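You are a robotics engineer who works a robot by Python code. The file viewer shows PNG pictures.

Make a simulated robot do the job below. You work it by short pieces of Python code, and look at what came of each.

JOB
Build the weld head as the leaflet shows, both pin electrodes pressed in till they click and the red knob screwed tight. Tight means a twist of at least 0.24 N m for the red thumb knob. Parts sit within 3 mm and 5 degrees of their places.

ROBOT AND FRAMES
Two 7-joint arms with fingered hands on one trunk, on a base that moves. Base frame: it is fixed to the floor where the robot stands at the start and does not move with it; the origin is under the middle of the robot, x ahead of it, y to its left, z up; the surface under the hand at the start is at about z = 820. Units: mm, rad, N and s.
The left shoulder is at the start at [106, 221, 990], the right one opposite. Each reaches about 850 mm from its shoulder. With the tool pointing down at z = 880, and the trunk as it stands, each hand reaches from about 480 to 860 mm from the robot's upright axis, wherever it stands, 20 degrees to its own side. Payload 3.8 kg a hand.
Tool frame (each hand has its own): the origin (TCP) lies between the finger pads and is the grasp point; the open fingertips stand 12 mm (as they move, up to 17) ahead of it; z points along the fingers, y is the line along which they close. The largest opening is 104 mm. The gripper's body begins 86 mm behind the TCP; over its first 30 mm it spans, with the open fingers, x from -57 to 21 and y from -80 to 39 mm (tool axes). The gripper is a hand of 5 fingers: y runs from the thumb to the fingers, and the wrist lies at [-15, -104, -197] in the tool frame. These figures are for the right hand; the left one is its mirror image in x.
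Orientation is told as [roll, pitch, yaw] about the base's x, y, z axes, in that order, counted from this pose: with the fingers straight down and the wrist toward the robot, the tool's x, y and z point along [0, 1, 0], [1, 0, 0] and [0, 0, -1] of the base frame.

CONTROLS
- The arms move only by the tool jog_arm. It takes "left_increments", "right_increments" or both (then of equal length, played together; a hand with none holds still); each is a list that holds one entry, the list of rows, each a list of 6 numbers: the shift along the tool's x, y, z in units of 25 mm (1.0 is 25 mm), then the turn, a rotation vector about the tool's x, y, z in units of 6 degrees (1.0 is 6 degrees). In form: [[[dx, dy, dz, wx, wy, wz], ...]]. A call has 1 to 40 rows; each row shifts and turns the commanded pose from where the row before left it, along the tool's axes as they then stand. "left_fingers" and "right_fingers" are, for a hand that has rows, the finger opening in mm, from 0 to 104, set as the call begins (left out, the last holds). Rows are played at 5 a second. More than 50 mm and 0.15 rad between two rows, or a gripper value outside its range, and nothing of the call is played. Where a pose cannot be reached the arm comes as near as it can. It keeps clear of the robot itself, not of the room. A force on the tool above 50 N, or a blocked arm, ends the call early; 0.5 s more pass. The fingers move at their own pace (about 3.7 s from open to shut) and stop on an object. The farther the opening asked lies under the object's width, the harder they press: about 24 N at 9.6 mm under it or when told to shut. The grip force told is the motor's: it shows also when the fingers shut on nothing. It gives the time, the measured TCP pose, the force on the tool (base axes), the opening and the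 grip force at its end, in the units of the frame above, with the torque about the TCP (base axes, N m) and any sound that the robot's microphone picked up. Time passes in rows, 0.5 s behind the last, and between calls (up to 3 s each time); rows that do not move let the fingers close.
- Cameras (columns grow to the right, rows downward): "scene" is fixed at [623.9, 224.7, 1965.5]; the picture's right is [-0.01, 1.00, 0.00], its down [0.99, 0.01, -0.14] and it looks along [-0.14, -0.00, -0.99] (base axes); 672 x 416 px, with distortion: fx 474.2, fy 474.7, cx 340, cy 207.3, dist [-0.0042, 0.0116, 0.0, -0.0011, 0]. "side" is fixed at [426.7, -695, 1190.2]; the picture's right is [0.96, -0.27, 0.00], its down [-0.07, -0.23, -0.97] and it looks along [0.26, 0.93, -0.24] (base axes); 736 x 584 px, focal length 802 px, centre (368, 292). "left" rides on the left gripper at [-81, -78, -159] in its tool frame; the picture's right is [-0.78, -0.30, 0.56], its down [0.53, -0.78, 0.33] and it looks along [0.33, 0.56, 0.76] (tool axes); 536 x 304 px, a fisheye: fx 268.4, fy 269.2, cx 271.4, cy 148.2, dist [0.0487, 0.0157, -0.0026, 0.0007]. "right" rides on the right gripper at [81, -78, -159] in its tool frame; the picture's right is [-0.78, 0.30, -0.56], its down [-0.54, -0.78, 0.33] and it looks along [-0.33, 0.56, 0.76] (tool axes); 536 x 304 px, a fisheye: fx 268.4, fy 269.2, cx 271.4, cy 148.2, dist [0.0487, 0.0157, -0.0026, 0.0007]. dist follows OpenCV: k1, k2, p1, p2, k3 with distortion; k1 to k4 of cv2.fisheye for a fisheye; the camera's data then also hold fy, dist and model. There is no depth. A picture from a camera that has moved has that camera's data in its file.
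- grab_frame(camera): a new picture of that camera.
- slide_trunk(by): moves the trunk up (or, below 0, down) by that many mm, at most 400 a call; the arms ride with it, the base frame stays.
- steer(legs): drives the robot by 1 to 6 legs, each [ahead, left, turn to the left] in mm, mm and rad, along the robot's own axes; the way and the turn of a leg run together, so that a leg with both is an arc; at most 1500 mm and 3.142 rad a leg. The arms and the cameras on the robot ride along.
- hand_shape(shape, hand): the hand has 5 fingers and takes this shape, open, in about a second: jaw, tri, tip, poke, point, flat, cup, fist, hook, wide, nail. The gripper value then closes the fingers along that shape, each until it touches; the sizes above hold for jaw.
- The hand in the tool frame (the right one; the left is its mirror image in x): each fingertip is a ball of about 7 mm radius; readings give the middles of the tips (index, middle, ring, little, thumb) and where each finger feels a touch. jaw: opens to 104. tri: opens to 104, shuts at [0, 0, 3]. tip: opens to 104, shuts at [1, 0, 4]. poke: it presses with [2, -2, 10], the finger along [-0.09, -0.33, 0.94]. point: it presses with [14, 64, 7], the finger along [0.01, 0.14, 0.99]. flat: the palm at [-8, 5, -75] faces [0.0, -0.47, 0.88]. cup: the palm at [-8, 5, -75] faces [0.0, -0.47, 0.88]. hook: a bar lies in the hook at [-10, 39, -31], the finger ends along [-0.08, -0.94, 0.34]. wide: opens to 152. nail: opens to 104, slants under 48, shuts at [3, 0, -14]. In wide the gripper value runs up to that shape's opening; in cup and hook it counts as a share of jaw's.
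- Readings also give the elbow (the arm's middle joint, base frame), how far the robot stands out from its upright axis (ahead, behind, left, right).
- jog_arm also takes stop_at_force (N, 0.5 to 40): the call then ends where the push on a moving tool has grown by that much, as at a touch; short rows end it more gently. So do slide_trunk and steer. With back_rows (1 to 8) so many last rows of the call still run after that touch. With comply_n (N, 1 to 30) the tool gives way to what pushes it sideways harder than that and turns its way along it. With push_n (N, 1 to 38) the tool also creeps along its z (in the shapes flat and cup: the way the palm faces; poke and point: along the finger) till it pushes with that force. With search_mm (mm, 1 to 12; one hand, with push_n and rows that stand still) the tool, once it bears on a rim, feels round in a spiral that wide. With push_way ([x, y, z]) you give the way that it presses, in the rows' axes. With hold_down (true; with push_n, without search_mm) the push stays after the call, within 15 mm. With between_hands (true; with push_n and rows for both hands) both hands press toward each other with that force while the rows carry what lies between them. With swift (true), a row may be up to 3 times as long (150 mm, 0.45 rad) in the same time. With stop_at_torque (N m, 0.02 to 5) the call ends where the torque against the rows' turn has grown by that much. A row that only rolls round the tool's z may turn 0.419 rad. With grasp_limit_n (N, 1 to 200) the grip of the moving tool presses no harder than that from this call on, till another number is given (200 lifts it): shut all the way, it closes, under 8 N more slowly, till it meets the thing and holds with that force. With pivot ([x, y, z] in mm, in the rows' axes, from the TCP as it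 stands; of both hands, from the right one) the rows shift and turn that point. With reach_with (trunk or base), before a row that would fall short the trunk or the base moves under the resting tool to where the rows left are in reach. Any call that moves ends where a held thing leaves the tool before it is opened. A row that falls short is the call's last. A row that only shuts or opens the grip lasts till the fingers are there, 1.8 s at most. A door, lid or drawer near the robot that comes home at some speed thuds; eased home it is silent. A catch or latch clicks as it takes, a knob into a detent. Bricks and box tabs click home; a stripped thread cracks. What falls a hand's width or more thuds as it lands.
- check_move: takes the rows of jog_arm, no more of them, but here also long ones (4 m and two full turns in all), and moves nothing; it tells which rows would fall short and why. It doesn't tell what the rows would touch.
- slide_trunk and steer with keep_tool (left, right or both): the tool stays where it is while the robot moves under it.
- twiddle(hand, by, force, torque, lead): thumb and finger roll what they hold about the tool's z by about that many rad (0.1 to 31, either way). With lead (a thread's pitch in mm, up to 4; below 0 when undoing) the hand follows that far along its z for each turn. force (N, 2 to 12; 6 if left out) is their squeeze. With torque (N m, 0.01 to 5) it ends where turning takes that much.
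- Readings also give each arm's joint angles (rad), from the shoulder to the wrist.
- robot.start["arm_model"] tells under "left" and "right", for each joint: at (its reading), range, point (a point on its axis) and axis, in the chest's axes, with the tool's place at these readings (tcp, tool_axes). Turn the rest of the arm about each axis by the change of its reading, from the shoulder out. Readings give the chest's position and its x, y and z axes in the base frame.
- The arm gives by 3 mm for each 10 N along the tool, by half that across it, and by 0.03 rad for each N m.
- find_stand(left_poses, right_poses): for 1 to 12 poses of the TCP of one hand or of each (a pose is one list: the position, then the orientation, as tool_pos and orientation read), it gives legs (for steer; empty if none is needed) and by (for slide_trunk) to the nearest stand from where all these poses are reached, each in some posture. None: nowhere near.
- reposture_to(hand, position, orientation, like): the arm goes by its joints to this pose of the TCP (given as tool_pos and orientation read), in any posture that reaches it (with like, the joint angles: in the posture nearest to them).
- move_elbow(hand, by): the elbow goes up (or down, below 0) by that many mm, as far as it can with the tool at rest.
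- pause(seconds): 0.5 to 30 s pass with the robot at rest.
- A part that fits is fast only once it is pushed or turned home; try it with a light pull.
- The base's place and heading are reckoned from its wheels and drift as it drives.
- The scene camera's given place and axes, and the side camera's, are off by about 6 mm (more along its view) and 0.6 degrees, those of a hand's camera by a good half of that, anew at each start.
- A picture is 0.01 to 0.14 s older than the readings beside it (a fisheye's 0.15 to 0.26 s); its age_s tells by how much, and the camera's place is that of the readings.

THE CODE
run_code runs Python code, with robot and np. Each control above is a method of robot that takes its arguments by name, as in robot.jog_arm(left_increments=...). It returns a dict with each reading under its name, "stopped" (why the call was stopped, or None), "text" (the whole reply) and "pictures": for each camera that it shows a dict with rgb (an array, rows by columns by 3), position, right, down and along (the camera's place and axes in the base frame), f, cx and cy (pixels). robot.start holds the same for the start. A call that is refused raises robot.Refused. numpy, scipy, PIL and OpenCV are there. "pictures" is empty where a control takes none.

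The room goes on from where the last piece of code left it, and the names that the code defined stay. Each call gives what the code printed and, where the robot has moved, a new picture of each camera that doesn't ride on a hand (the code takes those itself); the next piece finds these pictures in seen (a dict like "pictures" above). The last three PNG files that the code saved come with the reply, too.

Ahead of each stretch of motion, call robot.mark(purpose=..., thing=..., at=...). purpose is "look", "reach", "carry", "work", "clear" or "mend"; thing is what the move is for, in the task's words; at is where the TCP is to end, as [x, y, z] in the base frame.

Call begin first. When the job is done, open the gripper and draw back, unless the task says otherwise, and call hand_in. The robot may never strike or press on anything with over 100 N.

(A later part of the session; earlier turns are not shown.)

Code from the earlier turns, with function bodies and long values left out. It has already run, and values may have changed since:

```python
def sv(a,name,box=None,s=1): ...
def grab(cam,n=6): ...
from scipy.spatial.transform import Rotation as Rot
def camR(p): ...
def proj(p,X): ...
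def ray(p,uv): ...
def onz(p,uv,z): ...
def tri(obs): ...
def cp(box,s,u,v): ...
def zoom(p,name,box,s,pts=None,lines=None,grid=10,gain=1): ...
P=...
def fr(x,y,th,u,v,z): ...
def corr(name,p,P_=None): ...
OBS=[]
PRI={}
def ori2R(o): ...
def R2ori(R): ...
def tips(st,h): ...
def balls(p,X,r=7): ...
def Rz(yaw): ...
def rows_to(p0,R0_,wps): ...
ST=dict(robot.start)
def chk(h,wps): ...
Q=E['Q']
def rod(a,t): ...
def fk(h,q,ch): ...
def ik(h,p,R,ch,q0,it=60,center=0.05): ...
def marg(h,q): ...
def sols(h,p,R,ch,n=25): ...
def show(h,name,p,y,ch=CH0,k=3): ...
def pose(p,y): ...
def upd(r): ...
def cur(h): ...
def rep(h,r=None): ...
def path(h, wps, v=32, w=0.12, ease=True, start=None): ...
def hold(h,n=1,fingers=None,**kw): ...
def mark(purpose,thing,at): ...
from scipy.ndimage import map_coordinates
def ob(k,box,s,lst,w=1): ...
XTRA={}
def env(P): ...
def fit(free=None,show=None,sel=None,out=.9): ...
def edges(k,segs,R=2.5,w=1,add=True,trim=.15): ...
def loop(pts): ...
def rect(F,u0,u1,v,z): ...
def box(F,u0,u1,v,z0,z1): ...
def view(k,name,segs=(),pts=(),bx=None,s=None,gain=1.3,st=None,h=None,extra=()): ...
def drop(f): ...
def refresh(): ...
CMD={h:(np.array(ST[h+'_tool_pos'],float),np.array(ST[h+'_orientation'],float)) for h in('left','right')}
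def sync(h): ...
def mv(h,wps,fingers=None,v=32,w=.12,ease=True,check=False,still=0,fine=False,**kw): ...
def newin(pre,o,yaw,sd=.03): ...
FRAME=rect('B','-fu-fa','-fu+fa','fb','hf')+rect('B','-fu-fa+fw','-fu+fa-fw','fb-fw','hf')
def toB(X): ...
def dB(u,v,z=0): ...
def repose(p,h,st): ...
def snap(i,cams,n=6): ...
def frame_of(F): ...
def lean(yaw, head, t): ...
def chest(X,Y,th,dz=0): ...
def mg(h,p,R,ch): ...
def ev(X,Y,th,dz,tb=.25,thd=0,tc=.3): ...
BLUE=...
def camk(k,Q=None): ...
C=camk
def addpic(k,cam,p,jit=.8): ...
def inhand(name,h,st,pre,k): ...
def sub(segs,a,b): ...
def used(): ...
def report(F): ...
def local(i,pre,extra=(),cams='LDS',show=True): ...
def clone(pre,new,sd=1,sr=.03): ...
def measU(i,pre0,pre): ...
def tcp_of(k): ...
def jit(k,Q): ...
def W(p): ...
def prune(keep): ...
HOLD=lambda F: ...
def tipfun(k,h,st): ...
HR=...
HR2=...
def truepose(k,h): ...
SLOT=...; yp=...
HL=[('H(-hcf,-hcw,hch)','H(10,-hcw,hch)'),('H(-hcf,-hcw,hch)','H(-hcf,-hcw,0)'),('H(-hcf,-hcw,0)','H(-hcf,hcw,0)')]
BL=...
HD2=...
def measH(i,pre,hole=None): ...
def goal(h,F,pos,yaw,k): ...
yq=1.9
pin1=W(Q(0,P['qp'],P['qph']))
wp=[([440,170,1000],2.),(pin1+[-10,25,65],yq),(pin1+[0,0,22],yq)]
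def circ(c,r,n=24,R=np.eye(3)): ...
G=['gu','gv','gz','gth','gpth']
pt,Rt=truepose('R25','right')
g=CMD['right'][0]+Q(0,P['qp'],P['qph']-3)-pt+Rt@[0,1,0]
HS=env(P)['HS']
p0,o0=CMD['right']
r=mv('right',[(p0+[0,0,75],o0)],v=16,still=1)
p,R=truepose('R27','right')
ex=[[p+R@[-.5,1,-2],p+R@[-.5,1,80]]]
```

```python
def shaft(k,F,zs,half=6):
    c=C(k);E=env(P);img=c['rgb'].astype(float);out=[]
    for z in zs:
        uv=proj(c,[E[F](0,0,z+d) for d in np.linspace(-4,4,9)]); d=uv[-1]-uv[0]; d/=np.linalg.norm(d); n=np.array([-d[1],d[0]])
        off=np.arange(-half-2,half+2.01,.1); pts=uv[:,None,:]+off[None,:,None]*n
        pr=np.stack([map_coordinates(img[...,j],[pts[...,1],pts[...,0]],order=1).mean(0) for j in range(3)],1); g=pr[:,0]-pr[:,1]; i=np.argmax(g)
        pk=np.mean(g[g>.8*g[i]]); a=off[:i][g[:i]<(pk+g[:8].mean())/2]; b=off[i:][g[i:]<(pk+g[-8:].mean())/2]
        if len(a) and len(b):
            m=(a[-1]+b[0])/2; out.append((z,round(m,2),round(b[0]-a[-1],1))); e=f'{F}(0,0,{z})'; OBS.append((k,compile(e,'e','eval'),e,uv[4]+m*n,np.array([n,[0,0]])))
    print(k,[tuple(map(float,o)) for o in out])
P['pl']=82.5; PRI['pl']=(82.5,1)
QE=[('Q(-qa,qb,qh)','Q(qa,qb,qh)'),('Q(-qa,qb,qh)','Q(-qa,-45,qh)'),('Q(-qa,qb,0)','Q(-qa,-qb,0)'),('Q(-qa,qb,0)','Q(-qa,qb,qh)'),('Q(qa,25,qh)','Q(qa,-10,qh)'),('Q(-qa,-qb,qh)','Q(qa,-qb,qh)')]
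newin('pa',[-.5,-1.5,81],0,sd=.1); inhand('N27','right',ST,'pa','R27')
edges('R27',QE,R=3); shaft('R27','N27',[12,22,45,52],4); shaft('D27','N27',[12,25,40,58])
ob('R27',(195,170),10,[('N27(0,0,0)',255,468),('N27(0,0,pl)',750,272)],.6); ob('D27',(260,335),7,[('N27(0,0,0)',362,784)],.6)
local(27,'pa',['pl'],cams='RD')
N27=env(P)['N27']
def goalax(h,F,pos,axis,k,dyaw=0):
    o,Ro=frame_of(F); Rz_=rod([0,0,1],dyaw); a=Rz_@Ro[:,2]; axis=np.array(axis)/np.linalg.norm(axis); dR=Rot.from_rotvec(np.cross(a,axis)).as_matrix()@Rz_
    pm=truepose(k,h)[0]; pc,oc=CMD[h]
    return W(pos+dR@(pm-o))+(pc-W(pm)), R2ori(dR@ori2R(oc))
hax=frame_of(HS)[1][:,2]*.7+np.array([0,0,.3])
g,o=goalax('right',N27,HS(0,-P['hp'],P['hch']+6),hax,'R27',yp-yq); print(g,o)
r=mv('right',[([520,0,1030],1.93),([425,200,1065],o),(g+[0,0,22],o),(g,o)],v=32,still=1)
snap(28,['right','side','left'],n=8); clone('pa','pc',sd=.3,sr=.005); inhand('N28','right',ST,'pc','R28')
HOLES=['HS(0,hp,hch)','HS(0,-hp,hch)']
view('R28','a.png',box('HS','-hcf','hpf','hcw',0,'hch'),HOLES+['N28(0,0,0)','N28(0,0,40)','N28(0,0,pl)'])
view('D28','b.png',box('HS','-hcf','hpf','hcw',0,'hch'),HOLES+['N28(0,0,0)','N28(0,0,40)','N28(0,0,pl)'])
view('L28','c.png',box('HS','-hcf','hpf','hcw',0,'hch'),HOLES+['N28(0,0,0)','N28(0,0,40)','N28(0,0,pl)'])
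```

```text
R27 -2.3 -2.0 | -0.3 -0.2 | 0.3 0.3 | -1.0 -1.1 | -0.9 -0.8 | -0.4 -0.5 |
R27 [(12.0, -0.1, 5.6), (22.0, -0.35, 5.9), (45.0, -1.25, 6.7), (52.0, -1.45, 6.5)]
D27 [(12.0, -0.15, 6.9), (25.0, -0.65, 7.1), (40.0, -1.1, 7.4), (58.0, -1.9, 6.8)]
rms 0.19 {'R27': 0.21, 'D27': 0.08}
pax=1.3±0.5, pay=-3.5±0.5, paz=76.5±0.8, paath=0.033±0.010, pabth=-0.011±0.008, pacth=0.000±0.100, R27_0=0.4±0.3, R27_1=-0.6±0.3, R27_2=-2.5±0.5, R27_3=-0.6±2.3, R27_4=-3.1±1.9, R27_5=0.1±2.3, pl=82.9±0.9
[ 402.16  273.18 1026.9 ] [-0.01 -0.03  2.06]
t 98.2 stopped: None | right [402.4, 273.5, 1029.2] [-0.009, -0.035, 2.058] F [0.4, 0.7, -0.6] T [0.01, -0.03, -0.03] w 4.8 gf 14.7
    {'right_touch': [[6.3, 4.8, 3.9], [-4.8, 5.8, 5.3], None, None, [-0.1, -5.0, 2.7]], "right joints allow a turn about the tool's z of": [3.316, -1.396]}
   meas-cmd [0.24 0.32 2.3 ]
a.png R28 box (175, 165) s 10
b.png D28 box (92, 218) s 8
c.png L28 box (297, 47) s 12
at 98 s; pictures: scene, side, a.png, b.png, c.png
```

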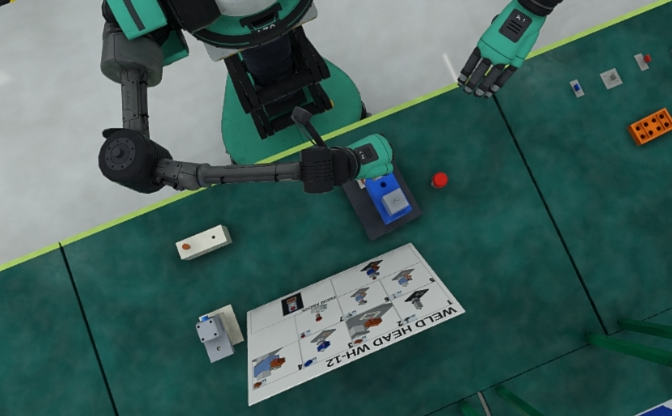

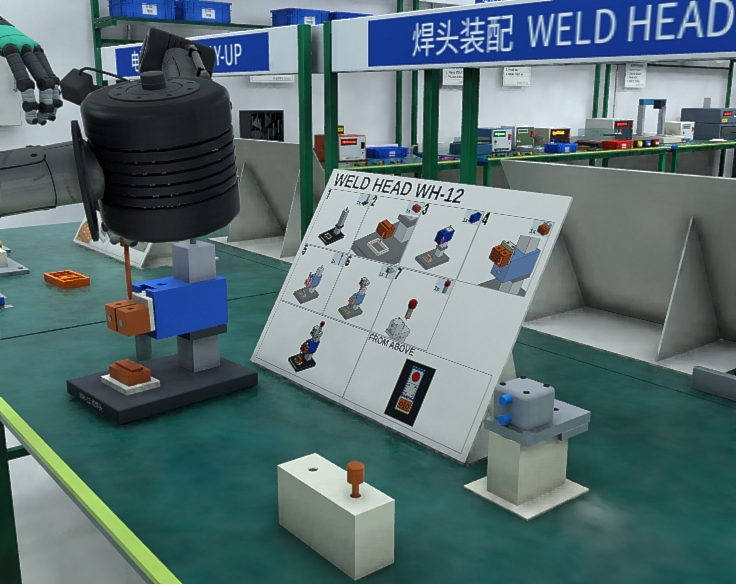

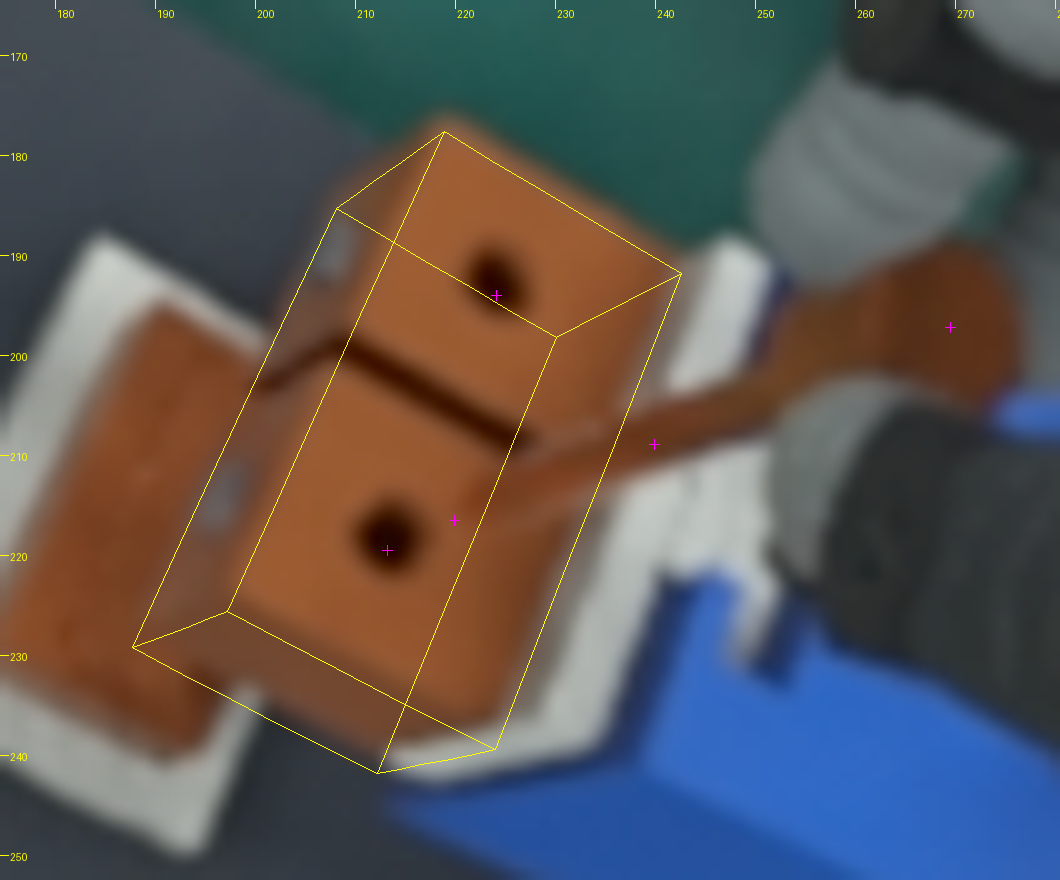

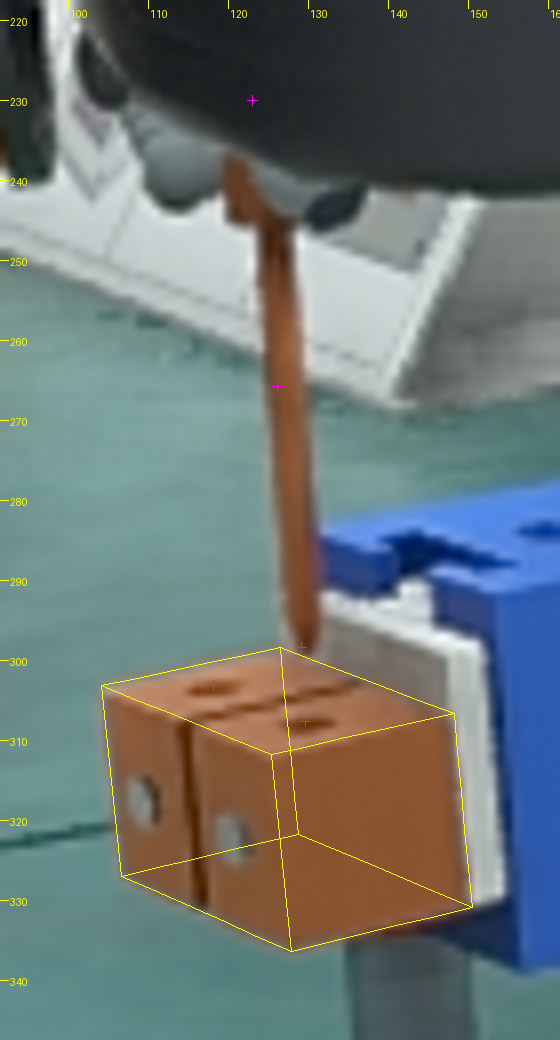

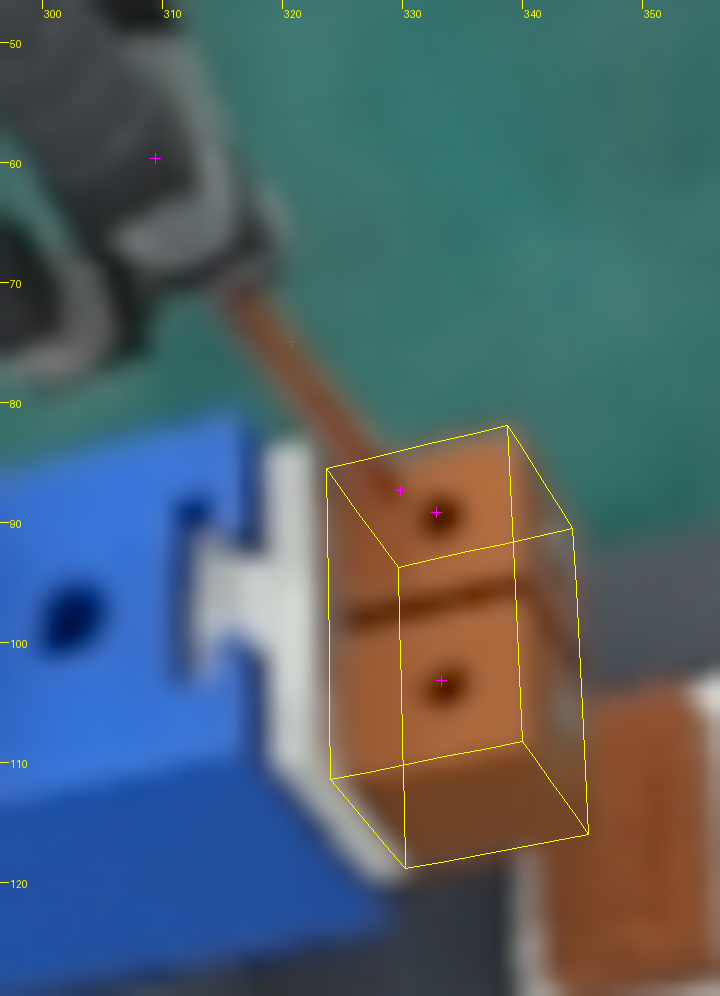

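```python
def dark(k,exprs,rad):
    c=C(k);E=env(P);img=c['rgb'][...,0].astype(float); out=[]
    for e in exprs:
        uv0=proj(c,eval(e,E))[0]; uv=uv0.copy()
        for _ in range(5):
            Y,X=np.mgrid[-rad:rad+.01:.25,-rad:rad+.01:.25]; m=np.hypot(X,Y)<=rad; g=map_coordinates(img,[Y+uv[1],X+uv[0]],order=1); w=np.clip(np.percentile(g[m],75)*.85-g,0,None)*m
            uv=uv+[(w*X).sum()/w.sum(),(w*Y).sum()/w.sum()]
        out.append(uv-uv0); OBS.append((k,compile(e,'e','eval'),e,uv,np.eye(2)*1.5))
    print(k,out)
def measN(i,pre0,pre,sgn,holes):
    F=f'N{i}'; clone(pre0,pre,sd=1,sr=.02); inhand(F,'right',ST,pre,f'R{i}')
    for it in range(2):
        drop(lambda o:o[0][1:]==str(i))
        dark(f'R{i}',holes,6); dark(f'L{i}',holes,3.5)
        edges(f'R{i}',[('HS(-hcf,hcw,hch)','HS(hpf,hcw,hch)'),('US(-uf,-uw,0)','US(-30,-uw,0)'),('US(-uf,-uw,uh)','US(-40,-uw,uh)'),FRAME[3]],R=2.5); edges(f'L{i}',BL[:2]+BL[3:],R=1.5)
        shaft(f'R{i}',F,[40,46],3); shaft(f'D{i}',F,[22,32,45,56],4); shaft(f'L{i}',F,[28,38,47],3)
        local(i,pre,cams='RLD',show=it==1)
    F=env(P)[F]; o,Ro=frame_of(HS); t=Ro.T@(F(0,0,0)-HS(0,sgn*P['hp'],P['hch'])); hd=Ro.T@(F(0,0,80)-HS(0,sgn*P['hp'],P['hch'])); print('tip',t,'head',hd); return F
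N28=measN(28,'pa','pc',-1,HOLES)
```

```text
R28 [array([ 0.07, -1.19]), array([ 0.36, -1.22])]
L28 [array([0.33, 0.6 ]), array([0.24, 0.43])]
R28 -1.6 -1.6 | -1.2 -1.2 | -1.8 -1.7 | 1.1 1.0 |
L28 -0.5 -0.5 | 0.2 0.3 | -0.4 -0.3 | 1.2 0.7 | 0.9 0.8 | -0.1 0.0 | -0.5 -0.6 |
R28 [(40.0, -0.55, 6.3), (46.0, -0.65, 5.9)]
D28 [(22.0, 0.8, 5.2), (32.0, 1.0, 5.2), (45.0, 1.15, 5.1), (56.0, 1.1, 4.8)]
L28 [(28.0, -1.1, 4.2), (38.0, -1.2, 4.2), (47.0, -1.2, 4.4)]
rms 0.20 {'R28': 0.22, 'L28': 0.21, 'D28': 0.07}

R28 [array([-0.11,  0.27]), array([0.17, 0.21])]
L28 [array([-0.11,  0.17]), array([-0.24,  0.01])]
R28 -0.2 -0.3 | 0.0 0.0 | -0.4 -0.3 | 0.4 0.4 |
L28 0.0 0.0 | 0.2 0.3 | 0.0 0.1 | 0.7 0.1 | 0.5 0.4 | -0.4 -0.4 | -0.1 -0.1 |
R28 [(40.0, -0.2, 6.0), (46.0, -0.05, 5.9)]
D28 [(22.0, -0.15, 5.3), (32.0, -0.0, 5.2), (45.0, 0.15, 5.1), (56.0, 0.05, 4.9)]
L28 [(28.0, -0.2, 4.2), (38.0, -0.2, 4.4), (47.0, -0.2, 4.4)]
rms 0.20 {'R28': 0.21, 'L28': 0.21, 'D28': 0.07}
pcx=0.6±0.5, pcy=-2.1±0.6, pcz=76.5±1.0, pcath=0.051±0.015, pcbth=0.006±0.012, pccth=0.000±0.020, R28_0=0.9±0.2, R28_1=-0.6±0.4, R28_2=-1.0±0.6, R28_3=0.9±2.2, R28_4=-2.2±2.0, R28_5=-2.0±2.2, L28_0=0.1±0.6, L28_1=-0.2±0.6, L28_2=-0.2±0.6, L28_3=-2.1±1.8, L28_4=-2.0±1.9, L28_5=2.5±1.9
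tip [2.98 2.66 9.76] head [ 4.8   3.96 89.76]
at 98 s; pictures: none, as the robot has not moved
```

```python
g,o=goalax('right',N28,HS(0,-P['hp'],P['hch']+2.5),hax,'R28'); print(g-CMD['right'][0],o)
r=mv('right',[(g+[0,0,3.5],o),(g,o)],v=3,w=.03,still=1)
snap(29,['right','side','left'],n=8)
N29=measN(29,'pc','pd',-1,HOLES[:1])
view('R29','a.png',[],HOLES+['N29(0,0,0)','N29(0,0,40)','N29(0,0,pl)'])
view('D29','b.png',[],HOLES+['N29(0,0,0)','N29(0,0,40)','N29(0,0,pl)'])
view('L29','c.png',[],HOLES+['N29(0,0,0)','N29(0,0,40)','N29(0,0,pl)'])
```

```text
[-1.6  -5.27 -7.36] [-0.02 -0.05  2.06]
t 99.7 stopped: None | right [402.0, 266.3, 1020.3] [-0.014, -0.05, 2.06] F [-0.2, 0.3, 0.2] T [0.04, 0.0, 0.02] w 4.8 gf 15.0
    {'right_touch': [[6.1, 4.6, 3.7], [-4.9, 6.6, 5.5], None, None, [0.1, -4.8, 3.0]], "right joints allow a turn about the tool's z of": [3.665, -1.396]}
   meas-cmd [ 1.45 -1.61  0.76]
R29 [array([0.68, 1.02])]
L29 [array([-0.04,  0.58])]
R29 0.1 0.1 | 0.2 0.1 | -0.1 0.0 | -0.1 -0.2 |
L29 -0.3 -0.3 | 0.2 0.4 | -0.1 -0.1 | 0.7 0.5 | 0.6 0.5 | -0.3 -0.3 | -0.2 -0.1 |
R29 []
D29 [(22.0, -0.6, 5.2), (32.0, -0.5, 5.4), (45.0, -0.5, 5.4), (56.0, -0.5, 5.2)]
L29 [(28.0, 0.55, 4.1), (38.0, 0.55, 4.3), (47.0, 0.55, 4.3)]
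rms 0.19 {'R29': 0.23, 'D29': 0.02, 'L29': 0.19}

R29 [array([0.12, 0.46])]
L29 [array([-0.29,  0.35])]
R29 -0.1 -0.1 | -0.1 -0.1 | -0.3 -0.2 | 0.4 0.3 |
L29 0.0 0.0 | 0.1 0.3 | 0.0 0.1 | 0.4 0.2 | 0.4 0.3 | -0.4 -0.4 | 0.1 0.2 |
R29 []
D29 [(22.0, -0.1, 5.2), (32.0, -0.0, 5.4), (45.0, 0.05, 5.3), (56.0, -0.0, 5.2)]
L29 [(28.0, 0.05, 4.3), (38.0, -0.0, 4.4), (47.0, 0.1, 4.4)]
rms 0.19 {'R29': 0.23, 'D29': 0.03, 'L29': 0.19}
pdx=0.7±0.5, pdy=-2.2±0.7, pdz=76.5±1.0, pdath=0.046±0.015, pdbth=0.009±0.012, pdcth=0.000±0.020, R29_0=-0.9±0.3, R29_1=-0.2±0.4, R29_2=-0.1±0.6, R29_3=1.2±2.2, R29_4=-1.0±2.1, R29_5=-0.7±2.3, L29_0=0.0±0.6, L29_1=-0.3±0.6, L29_2=-0.5±0.6, L29_3=-1.9±1.8, L29_4=-0.7±1.9, L29_5=2.8±1.9
tip [-2.1  -1.27  1.87] head [-0.41 -1.63 81.88]
a.png R29 box (208, 178) s 12
b.png D29 box (106, 226) s 11
c.png L29 box (301, 48) s 12
at 100 s; pictures: scene, side, a.png, b.png, c.png
```

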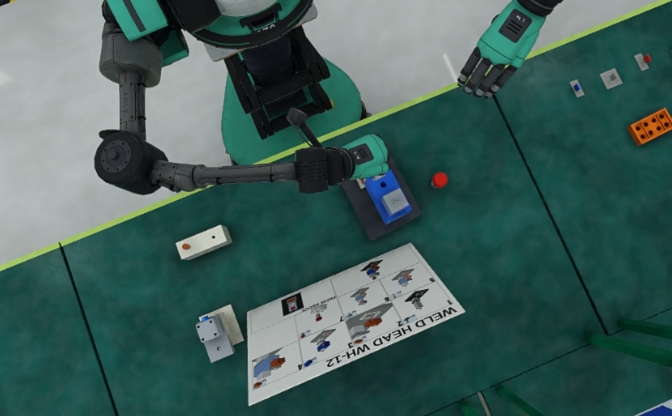

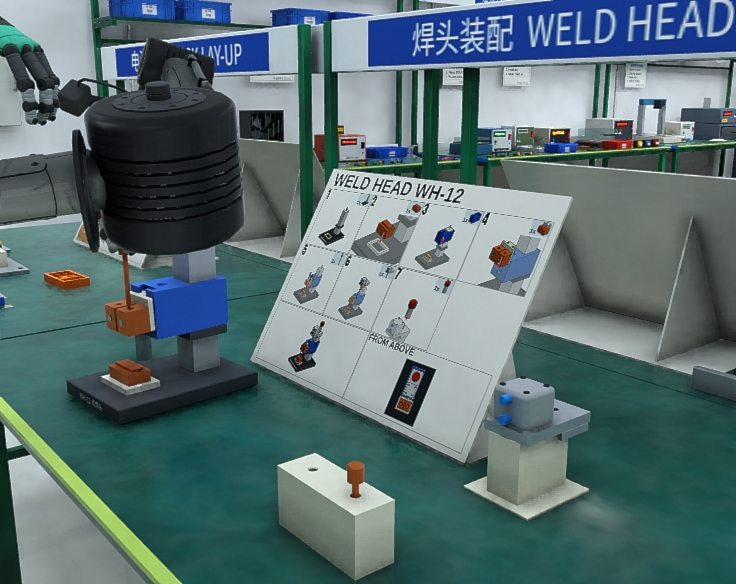

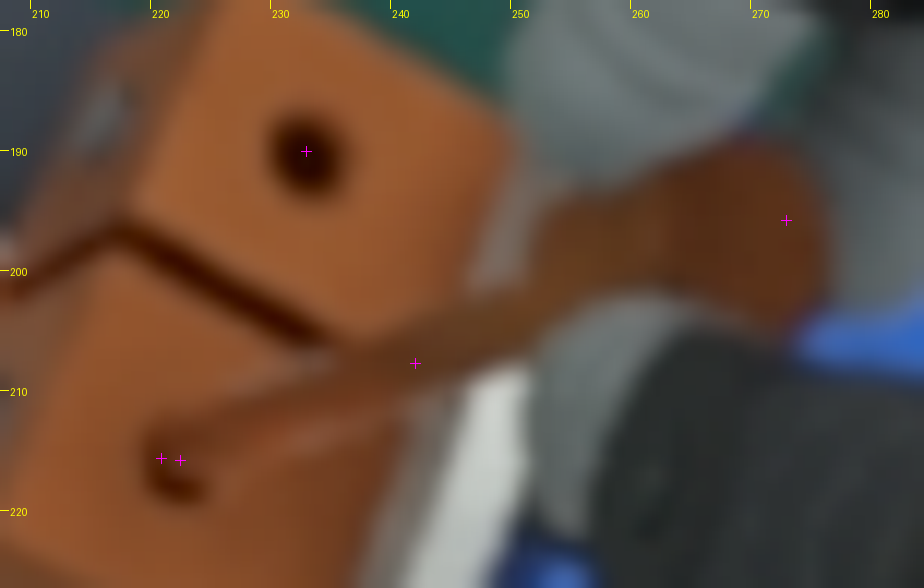

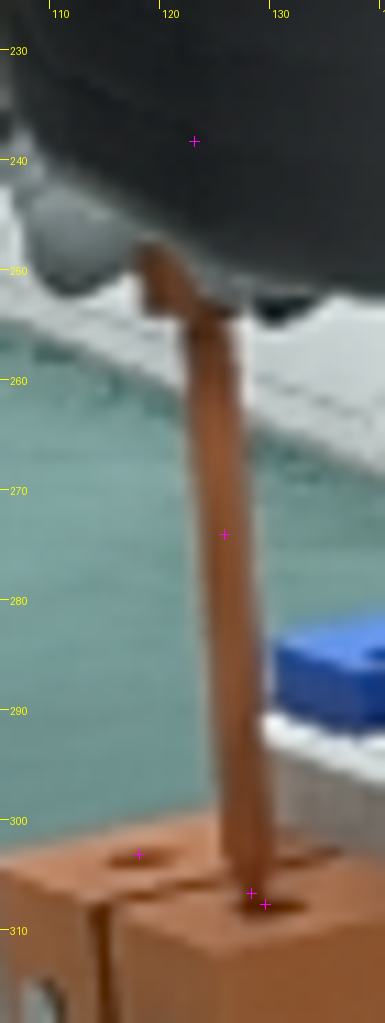

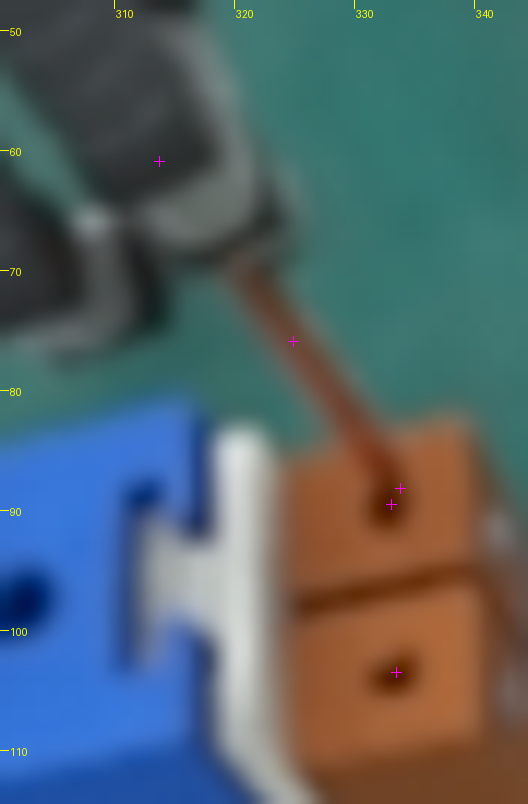

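```python
p0,o0=CMD['right']; p1=p0+dB(1.2,.6,0); dn=-hax/np.linalg.norm(hax)
mark('work','first pin electrode',p1+dn*70)
r=mv('right',[(p1+dn*.5,o0),(p1+dn*11,o0)],v=2,stop_at_force=3)
if not r['stopped']:
    r=mv('right',[(p1+dn*71,o0)],v=4,stop_at_force=9)
print(r['text'][-600:])
snap(30,['right','side','left'],n=8)
ex=[circ(HS(0,s*P['hp'],P['hch']+d),7) for s in(1,-1) for d in (0,15)]
view('R30','a.png',[],HOLES,extra=ex,bx=(215,140,325,240))
view('D30','b.png',[],HOLES,extra=ex,bx=(90,270,180,390))
```

```text
t 101.5 stopped: None | right [403.2, 269.3, 1008.6] [-0.021, -0.052, 2.058] F [0.7, -0.6, 0.2] T [-0.04, -0.02, 0.0] w 4.8 gf 15.1
    {'right_touch': [[6.1, 5.0, 3.1], [-5.8, 6.1, 5.3], None, None, [0.2, -5.3, 2.8]], "right joints allow a turn about the tool's z of": [3.665, -1.571]}
   meas-cmd [1.68 0.19 0.06]
t 105.2 stopped: None | right [402.4, 270.4, 952.3] [-0.023, -0.055, 2.058] F [1.0, 0.7, 8.5] T [0.06, -0.03, 0.0] w 4.5 gf 14.6
    {'right_touch': [[4.7, 5.6, 3.7], [-4.5, 5.8, 5.6], None, None, [0.2, -6.1, 3.4]], "right joints allow a turn about the tool's z of": [3.491, -2.269], 'heard': 'snap'}
   meas-cmd [-0.15  0.73  3.75]
.6], [-8.8, 8.6, 3.0], [-26.5, -5.6, -66.2], [-36.9, -5.8, -69.5], [0.1, -11.1, 3.0]]
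right_touch: [[4.7, 5.6, 3.7], [-4.5, 5.8, 5.6], -, -, [0.2, -6.1, 3.4]]
right_joint angles: [1.754, 0.48, -1.468, 1.632, 1.895, -1.042, -0.543]
right_elbow: [444.2, -153.2, 1111.2]
right joints allow a turn about the tool's z of: [3.491, -2.269]
trunk travel left (down, up): [-192.0, 265.0]
robot x, y, heading: [0.6, 0.6, 0.446]
stands out: [545.0, 365.0, 547.0, 396.0]
chest position: [20.3, 10.2, 1115.8]
chest axes: [[0.8877, 0.422, -0.1843], [-0.4294, 0.9031, -0.0002], [0.1663, 0.0793, 0.9829]]
heard: snap
a.png R30 box (215, 140) s 10
b.png D30 box (90, 270) s 9
at 105 s; pictures: scene, side, a.png, b.png
```

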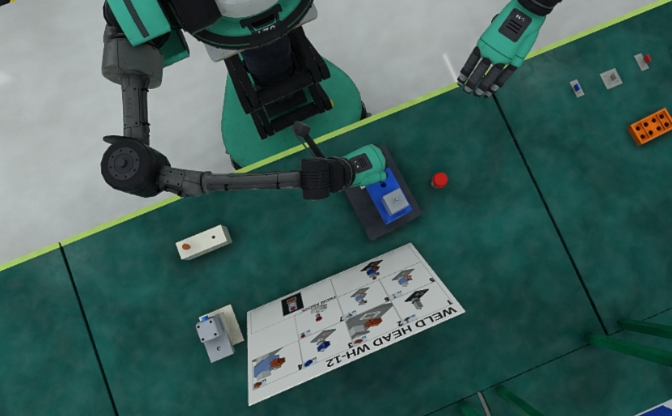

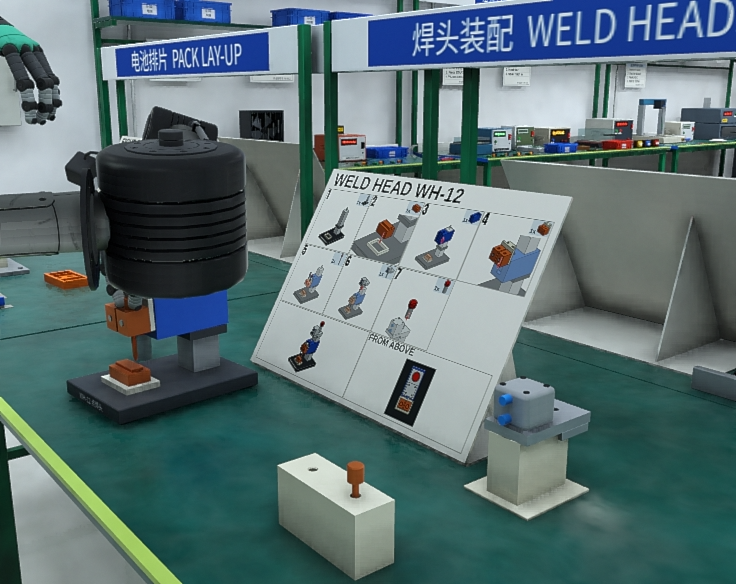

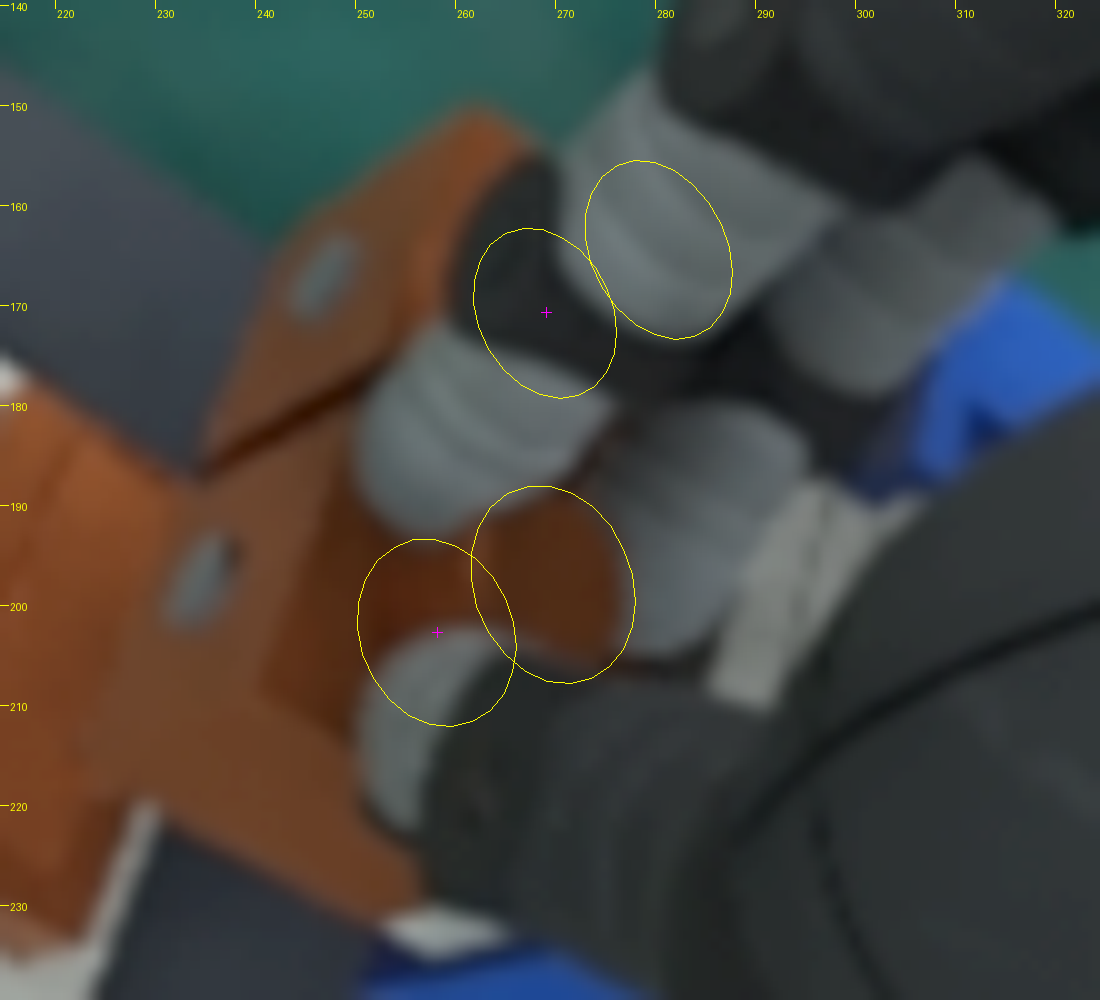

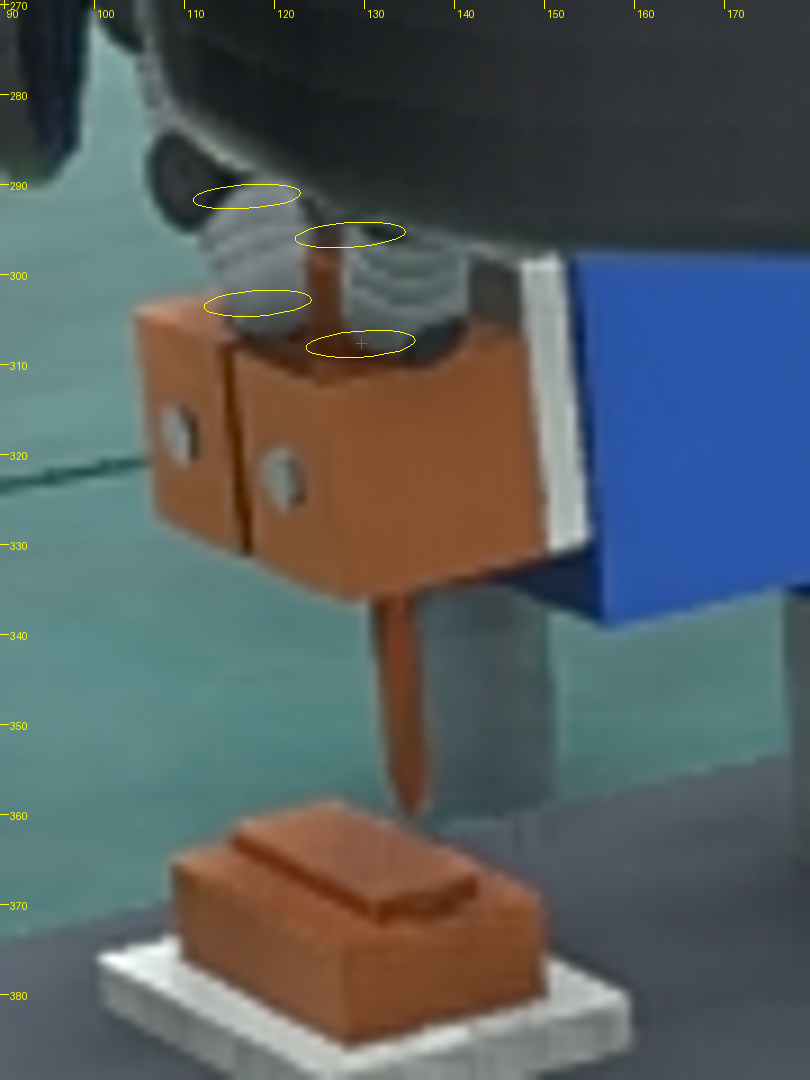

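```python
p0,o0=CMD['right']
mark('work','first pin electrode',p0-dn*4.5)
r=mv('right',[(p0-dn*4.5,o0)],v=2.5,still=3,ease=False)
snap(31,['side'],n=8)
a=np.hstack([D30['rgb'][290:375,95:165],D31['rgb'][290:375,95:165]]); sv(a,'a.png',s=9)
```

```text
t 106.3 stopped: None | right [403.1, 268.7, 953.8] [-0.02, -0.049, 2.059] F [-0.3, 1.4, -0.1] T [0.0, -0.01, 0.0] w 4.3 gf 15.3
    {'left_mean force': [0.56, 0.2, 0.11], 'right_mean force': [-0.4, 1.96, -0.21], 'right_touch': [[5.3, 5.8, 3.2], [-5.1, 6.4, 5.3], None, None, [0.3, -4.8, 2.8]], "right joints allow a turn about the tool's z of": [3.665, -2.269]}
   meas-cmd [ 0.63 -0.93  0.75]
at 106 s; pictures: scene, side, a.png
```

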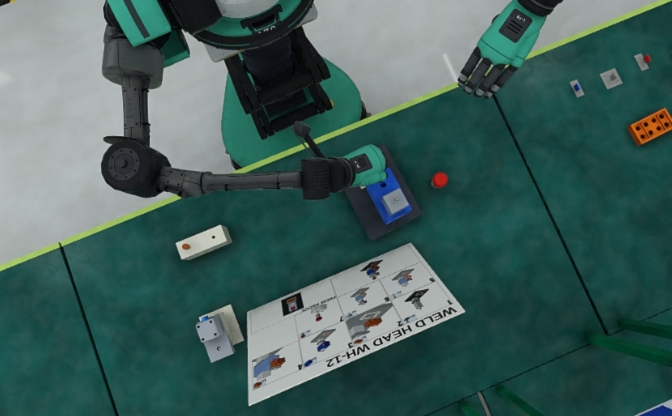

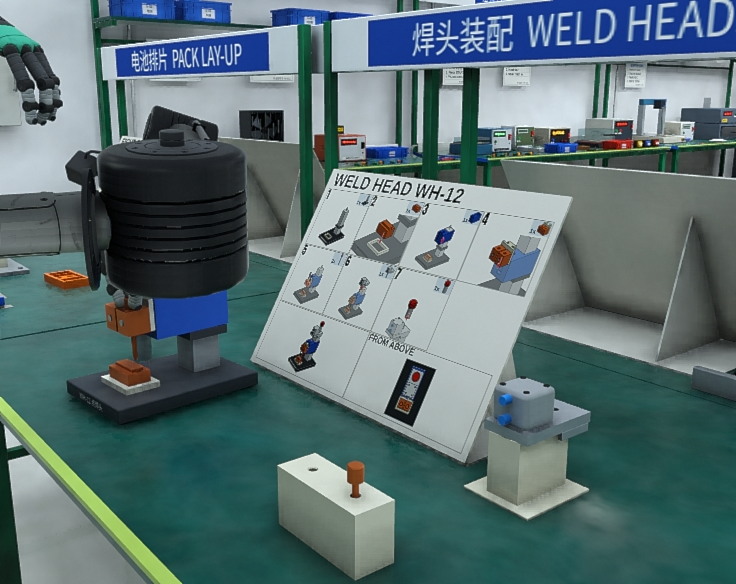

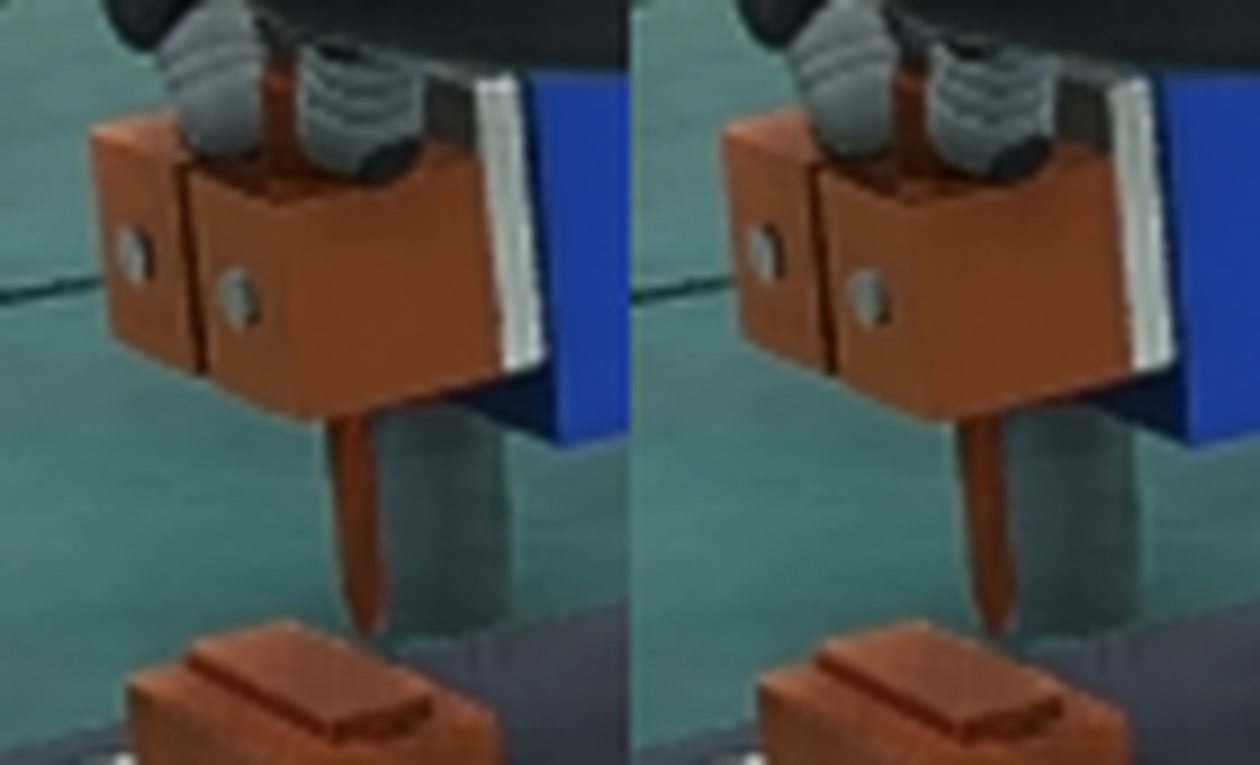

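```python
p0,o0=CMD['right']
r=mv('right',[(p0-dn*1.8+dB(0,.3,0),o0)],v=2.5,still=3,ease=False)
if r['right_mean force'][2]<-1.5:
    p0,o0=CMD['right']
    mark('clear','first pin electrode',p0+dB(-5,0,45))
    r=hold('right',1,fingers=28)
    r=mv('right',[(p0+dB(-1,0,20),o0),(p0+dB(-5,-3,45),yp)],v=22)
    snap(32,['right','side','left'],n=8)
    pin2=W(Q(0,-P['qp'],P['qph']))
    wp=[([450,150,1000],2.),(pin2+[-10,25,70],yq),(pin2+[0,0,22],yq)]
    r=mv('right',wp+[(pin2,yq),(pin2+[0,0,85],yq)],check=True)
    mark('reach','second pin electrode',pin2)
    if 'every row' in r['text']:
        r=mv('right',wp,v=34)
        snap(33,['right','side','scene'],n=8)
        view('R33','b.png',box('Q','-qa','qa','qb',0,'qh'),['Q(0,qp,qh)','Q(0,-qp,qh)'],extra=[circ(Q(0,-P['qp'],P['qph']-d),7) for d in (0,15)])
    view('R32','a.png',[],HOLES,extra=ex,bx=(200,150,310,250))
    view('D32','c.png',[],HOLES,extra=ex,bx=(90,270,180,390))
```

```text
t 107.2 stopped: None | right [403.5, 269.9, 954.4] [-0.02, -0.049, 2.059] F [0.6, 1.2, -2.4] T [0.0, 0.01, -0.01] w 5.5 gf 15.2
    {'left_mean force': [0.07, -0.4, 0.58], 'right_mean force': [0.03, 0.21, -2.73], 'right_touch': [[5.8, 5.2, 3.1], [-4.7, 5.6, 5.2], None, None, [0.2, -5.5, 3.4]], "right joints allow a turn about the tool's z of": [3.665, -2.269]}
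   meas-cmd [ 1.2   0.02 -0.45]
t 108.9 stopped: None | right [402.7, 269.7, 954.1] [-0.02, -0.049, 2.059] F [-0.8, 0.1, -0.3] T [0.01, -0.02, -0.01] w 28.2 gf 0.0
    {'left_mean force': [0.22, 0.24, 0.01], 'right_mean force': [-0.02, -0.01, -0.81], "right joints allow a turn about the tool's z of": [3.665, -2.269]}
t 110.2 stopped: None | right [401.1, 262.1, 1000.7] [0.003, -0.005, 2.057] F [-0.3, 0.2, 1.3] T [0.0, -0.02, 0.03] w 28.2 gf 0.0
    {"right joints allow a turn about the tool's z of": [3.491, -1.396]}
   meas-cmd [ 1.78 -2.76  0.85]
20 every row is in reach
t 113.8 stopped: None | right [574.6, -133.2, 924.6] [-0.001, -0.001, 1.902] F [-0.6, -0.2, 0.5] T [-0.05, -0.01, -0.03] w 28.2 gf 0.0
    {"right joints allow a turn about the tool's z of": [3.84, -1.92]}
   meas-cmd [-0.05 -2.81 -1.03]
b.png R33 box (174, 107) s 7
a.png R32 box (200, 150) s 10
c.png D32 box (90, 270) s 9
at 114 s; pictures: scene, side, b.png, a.png, c.png
```

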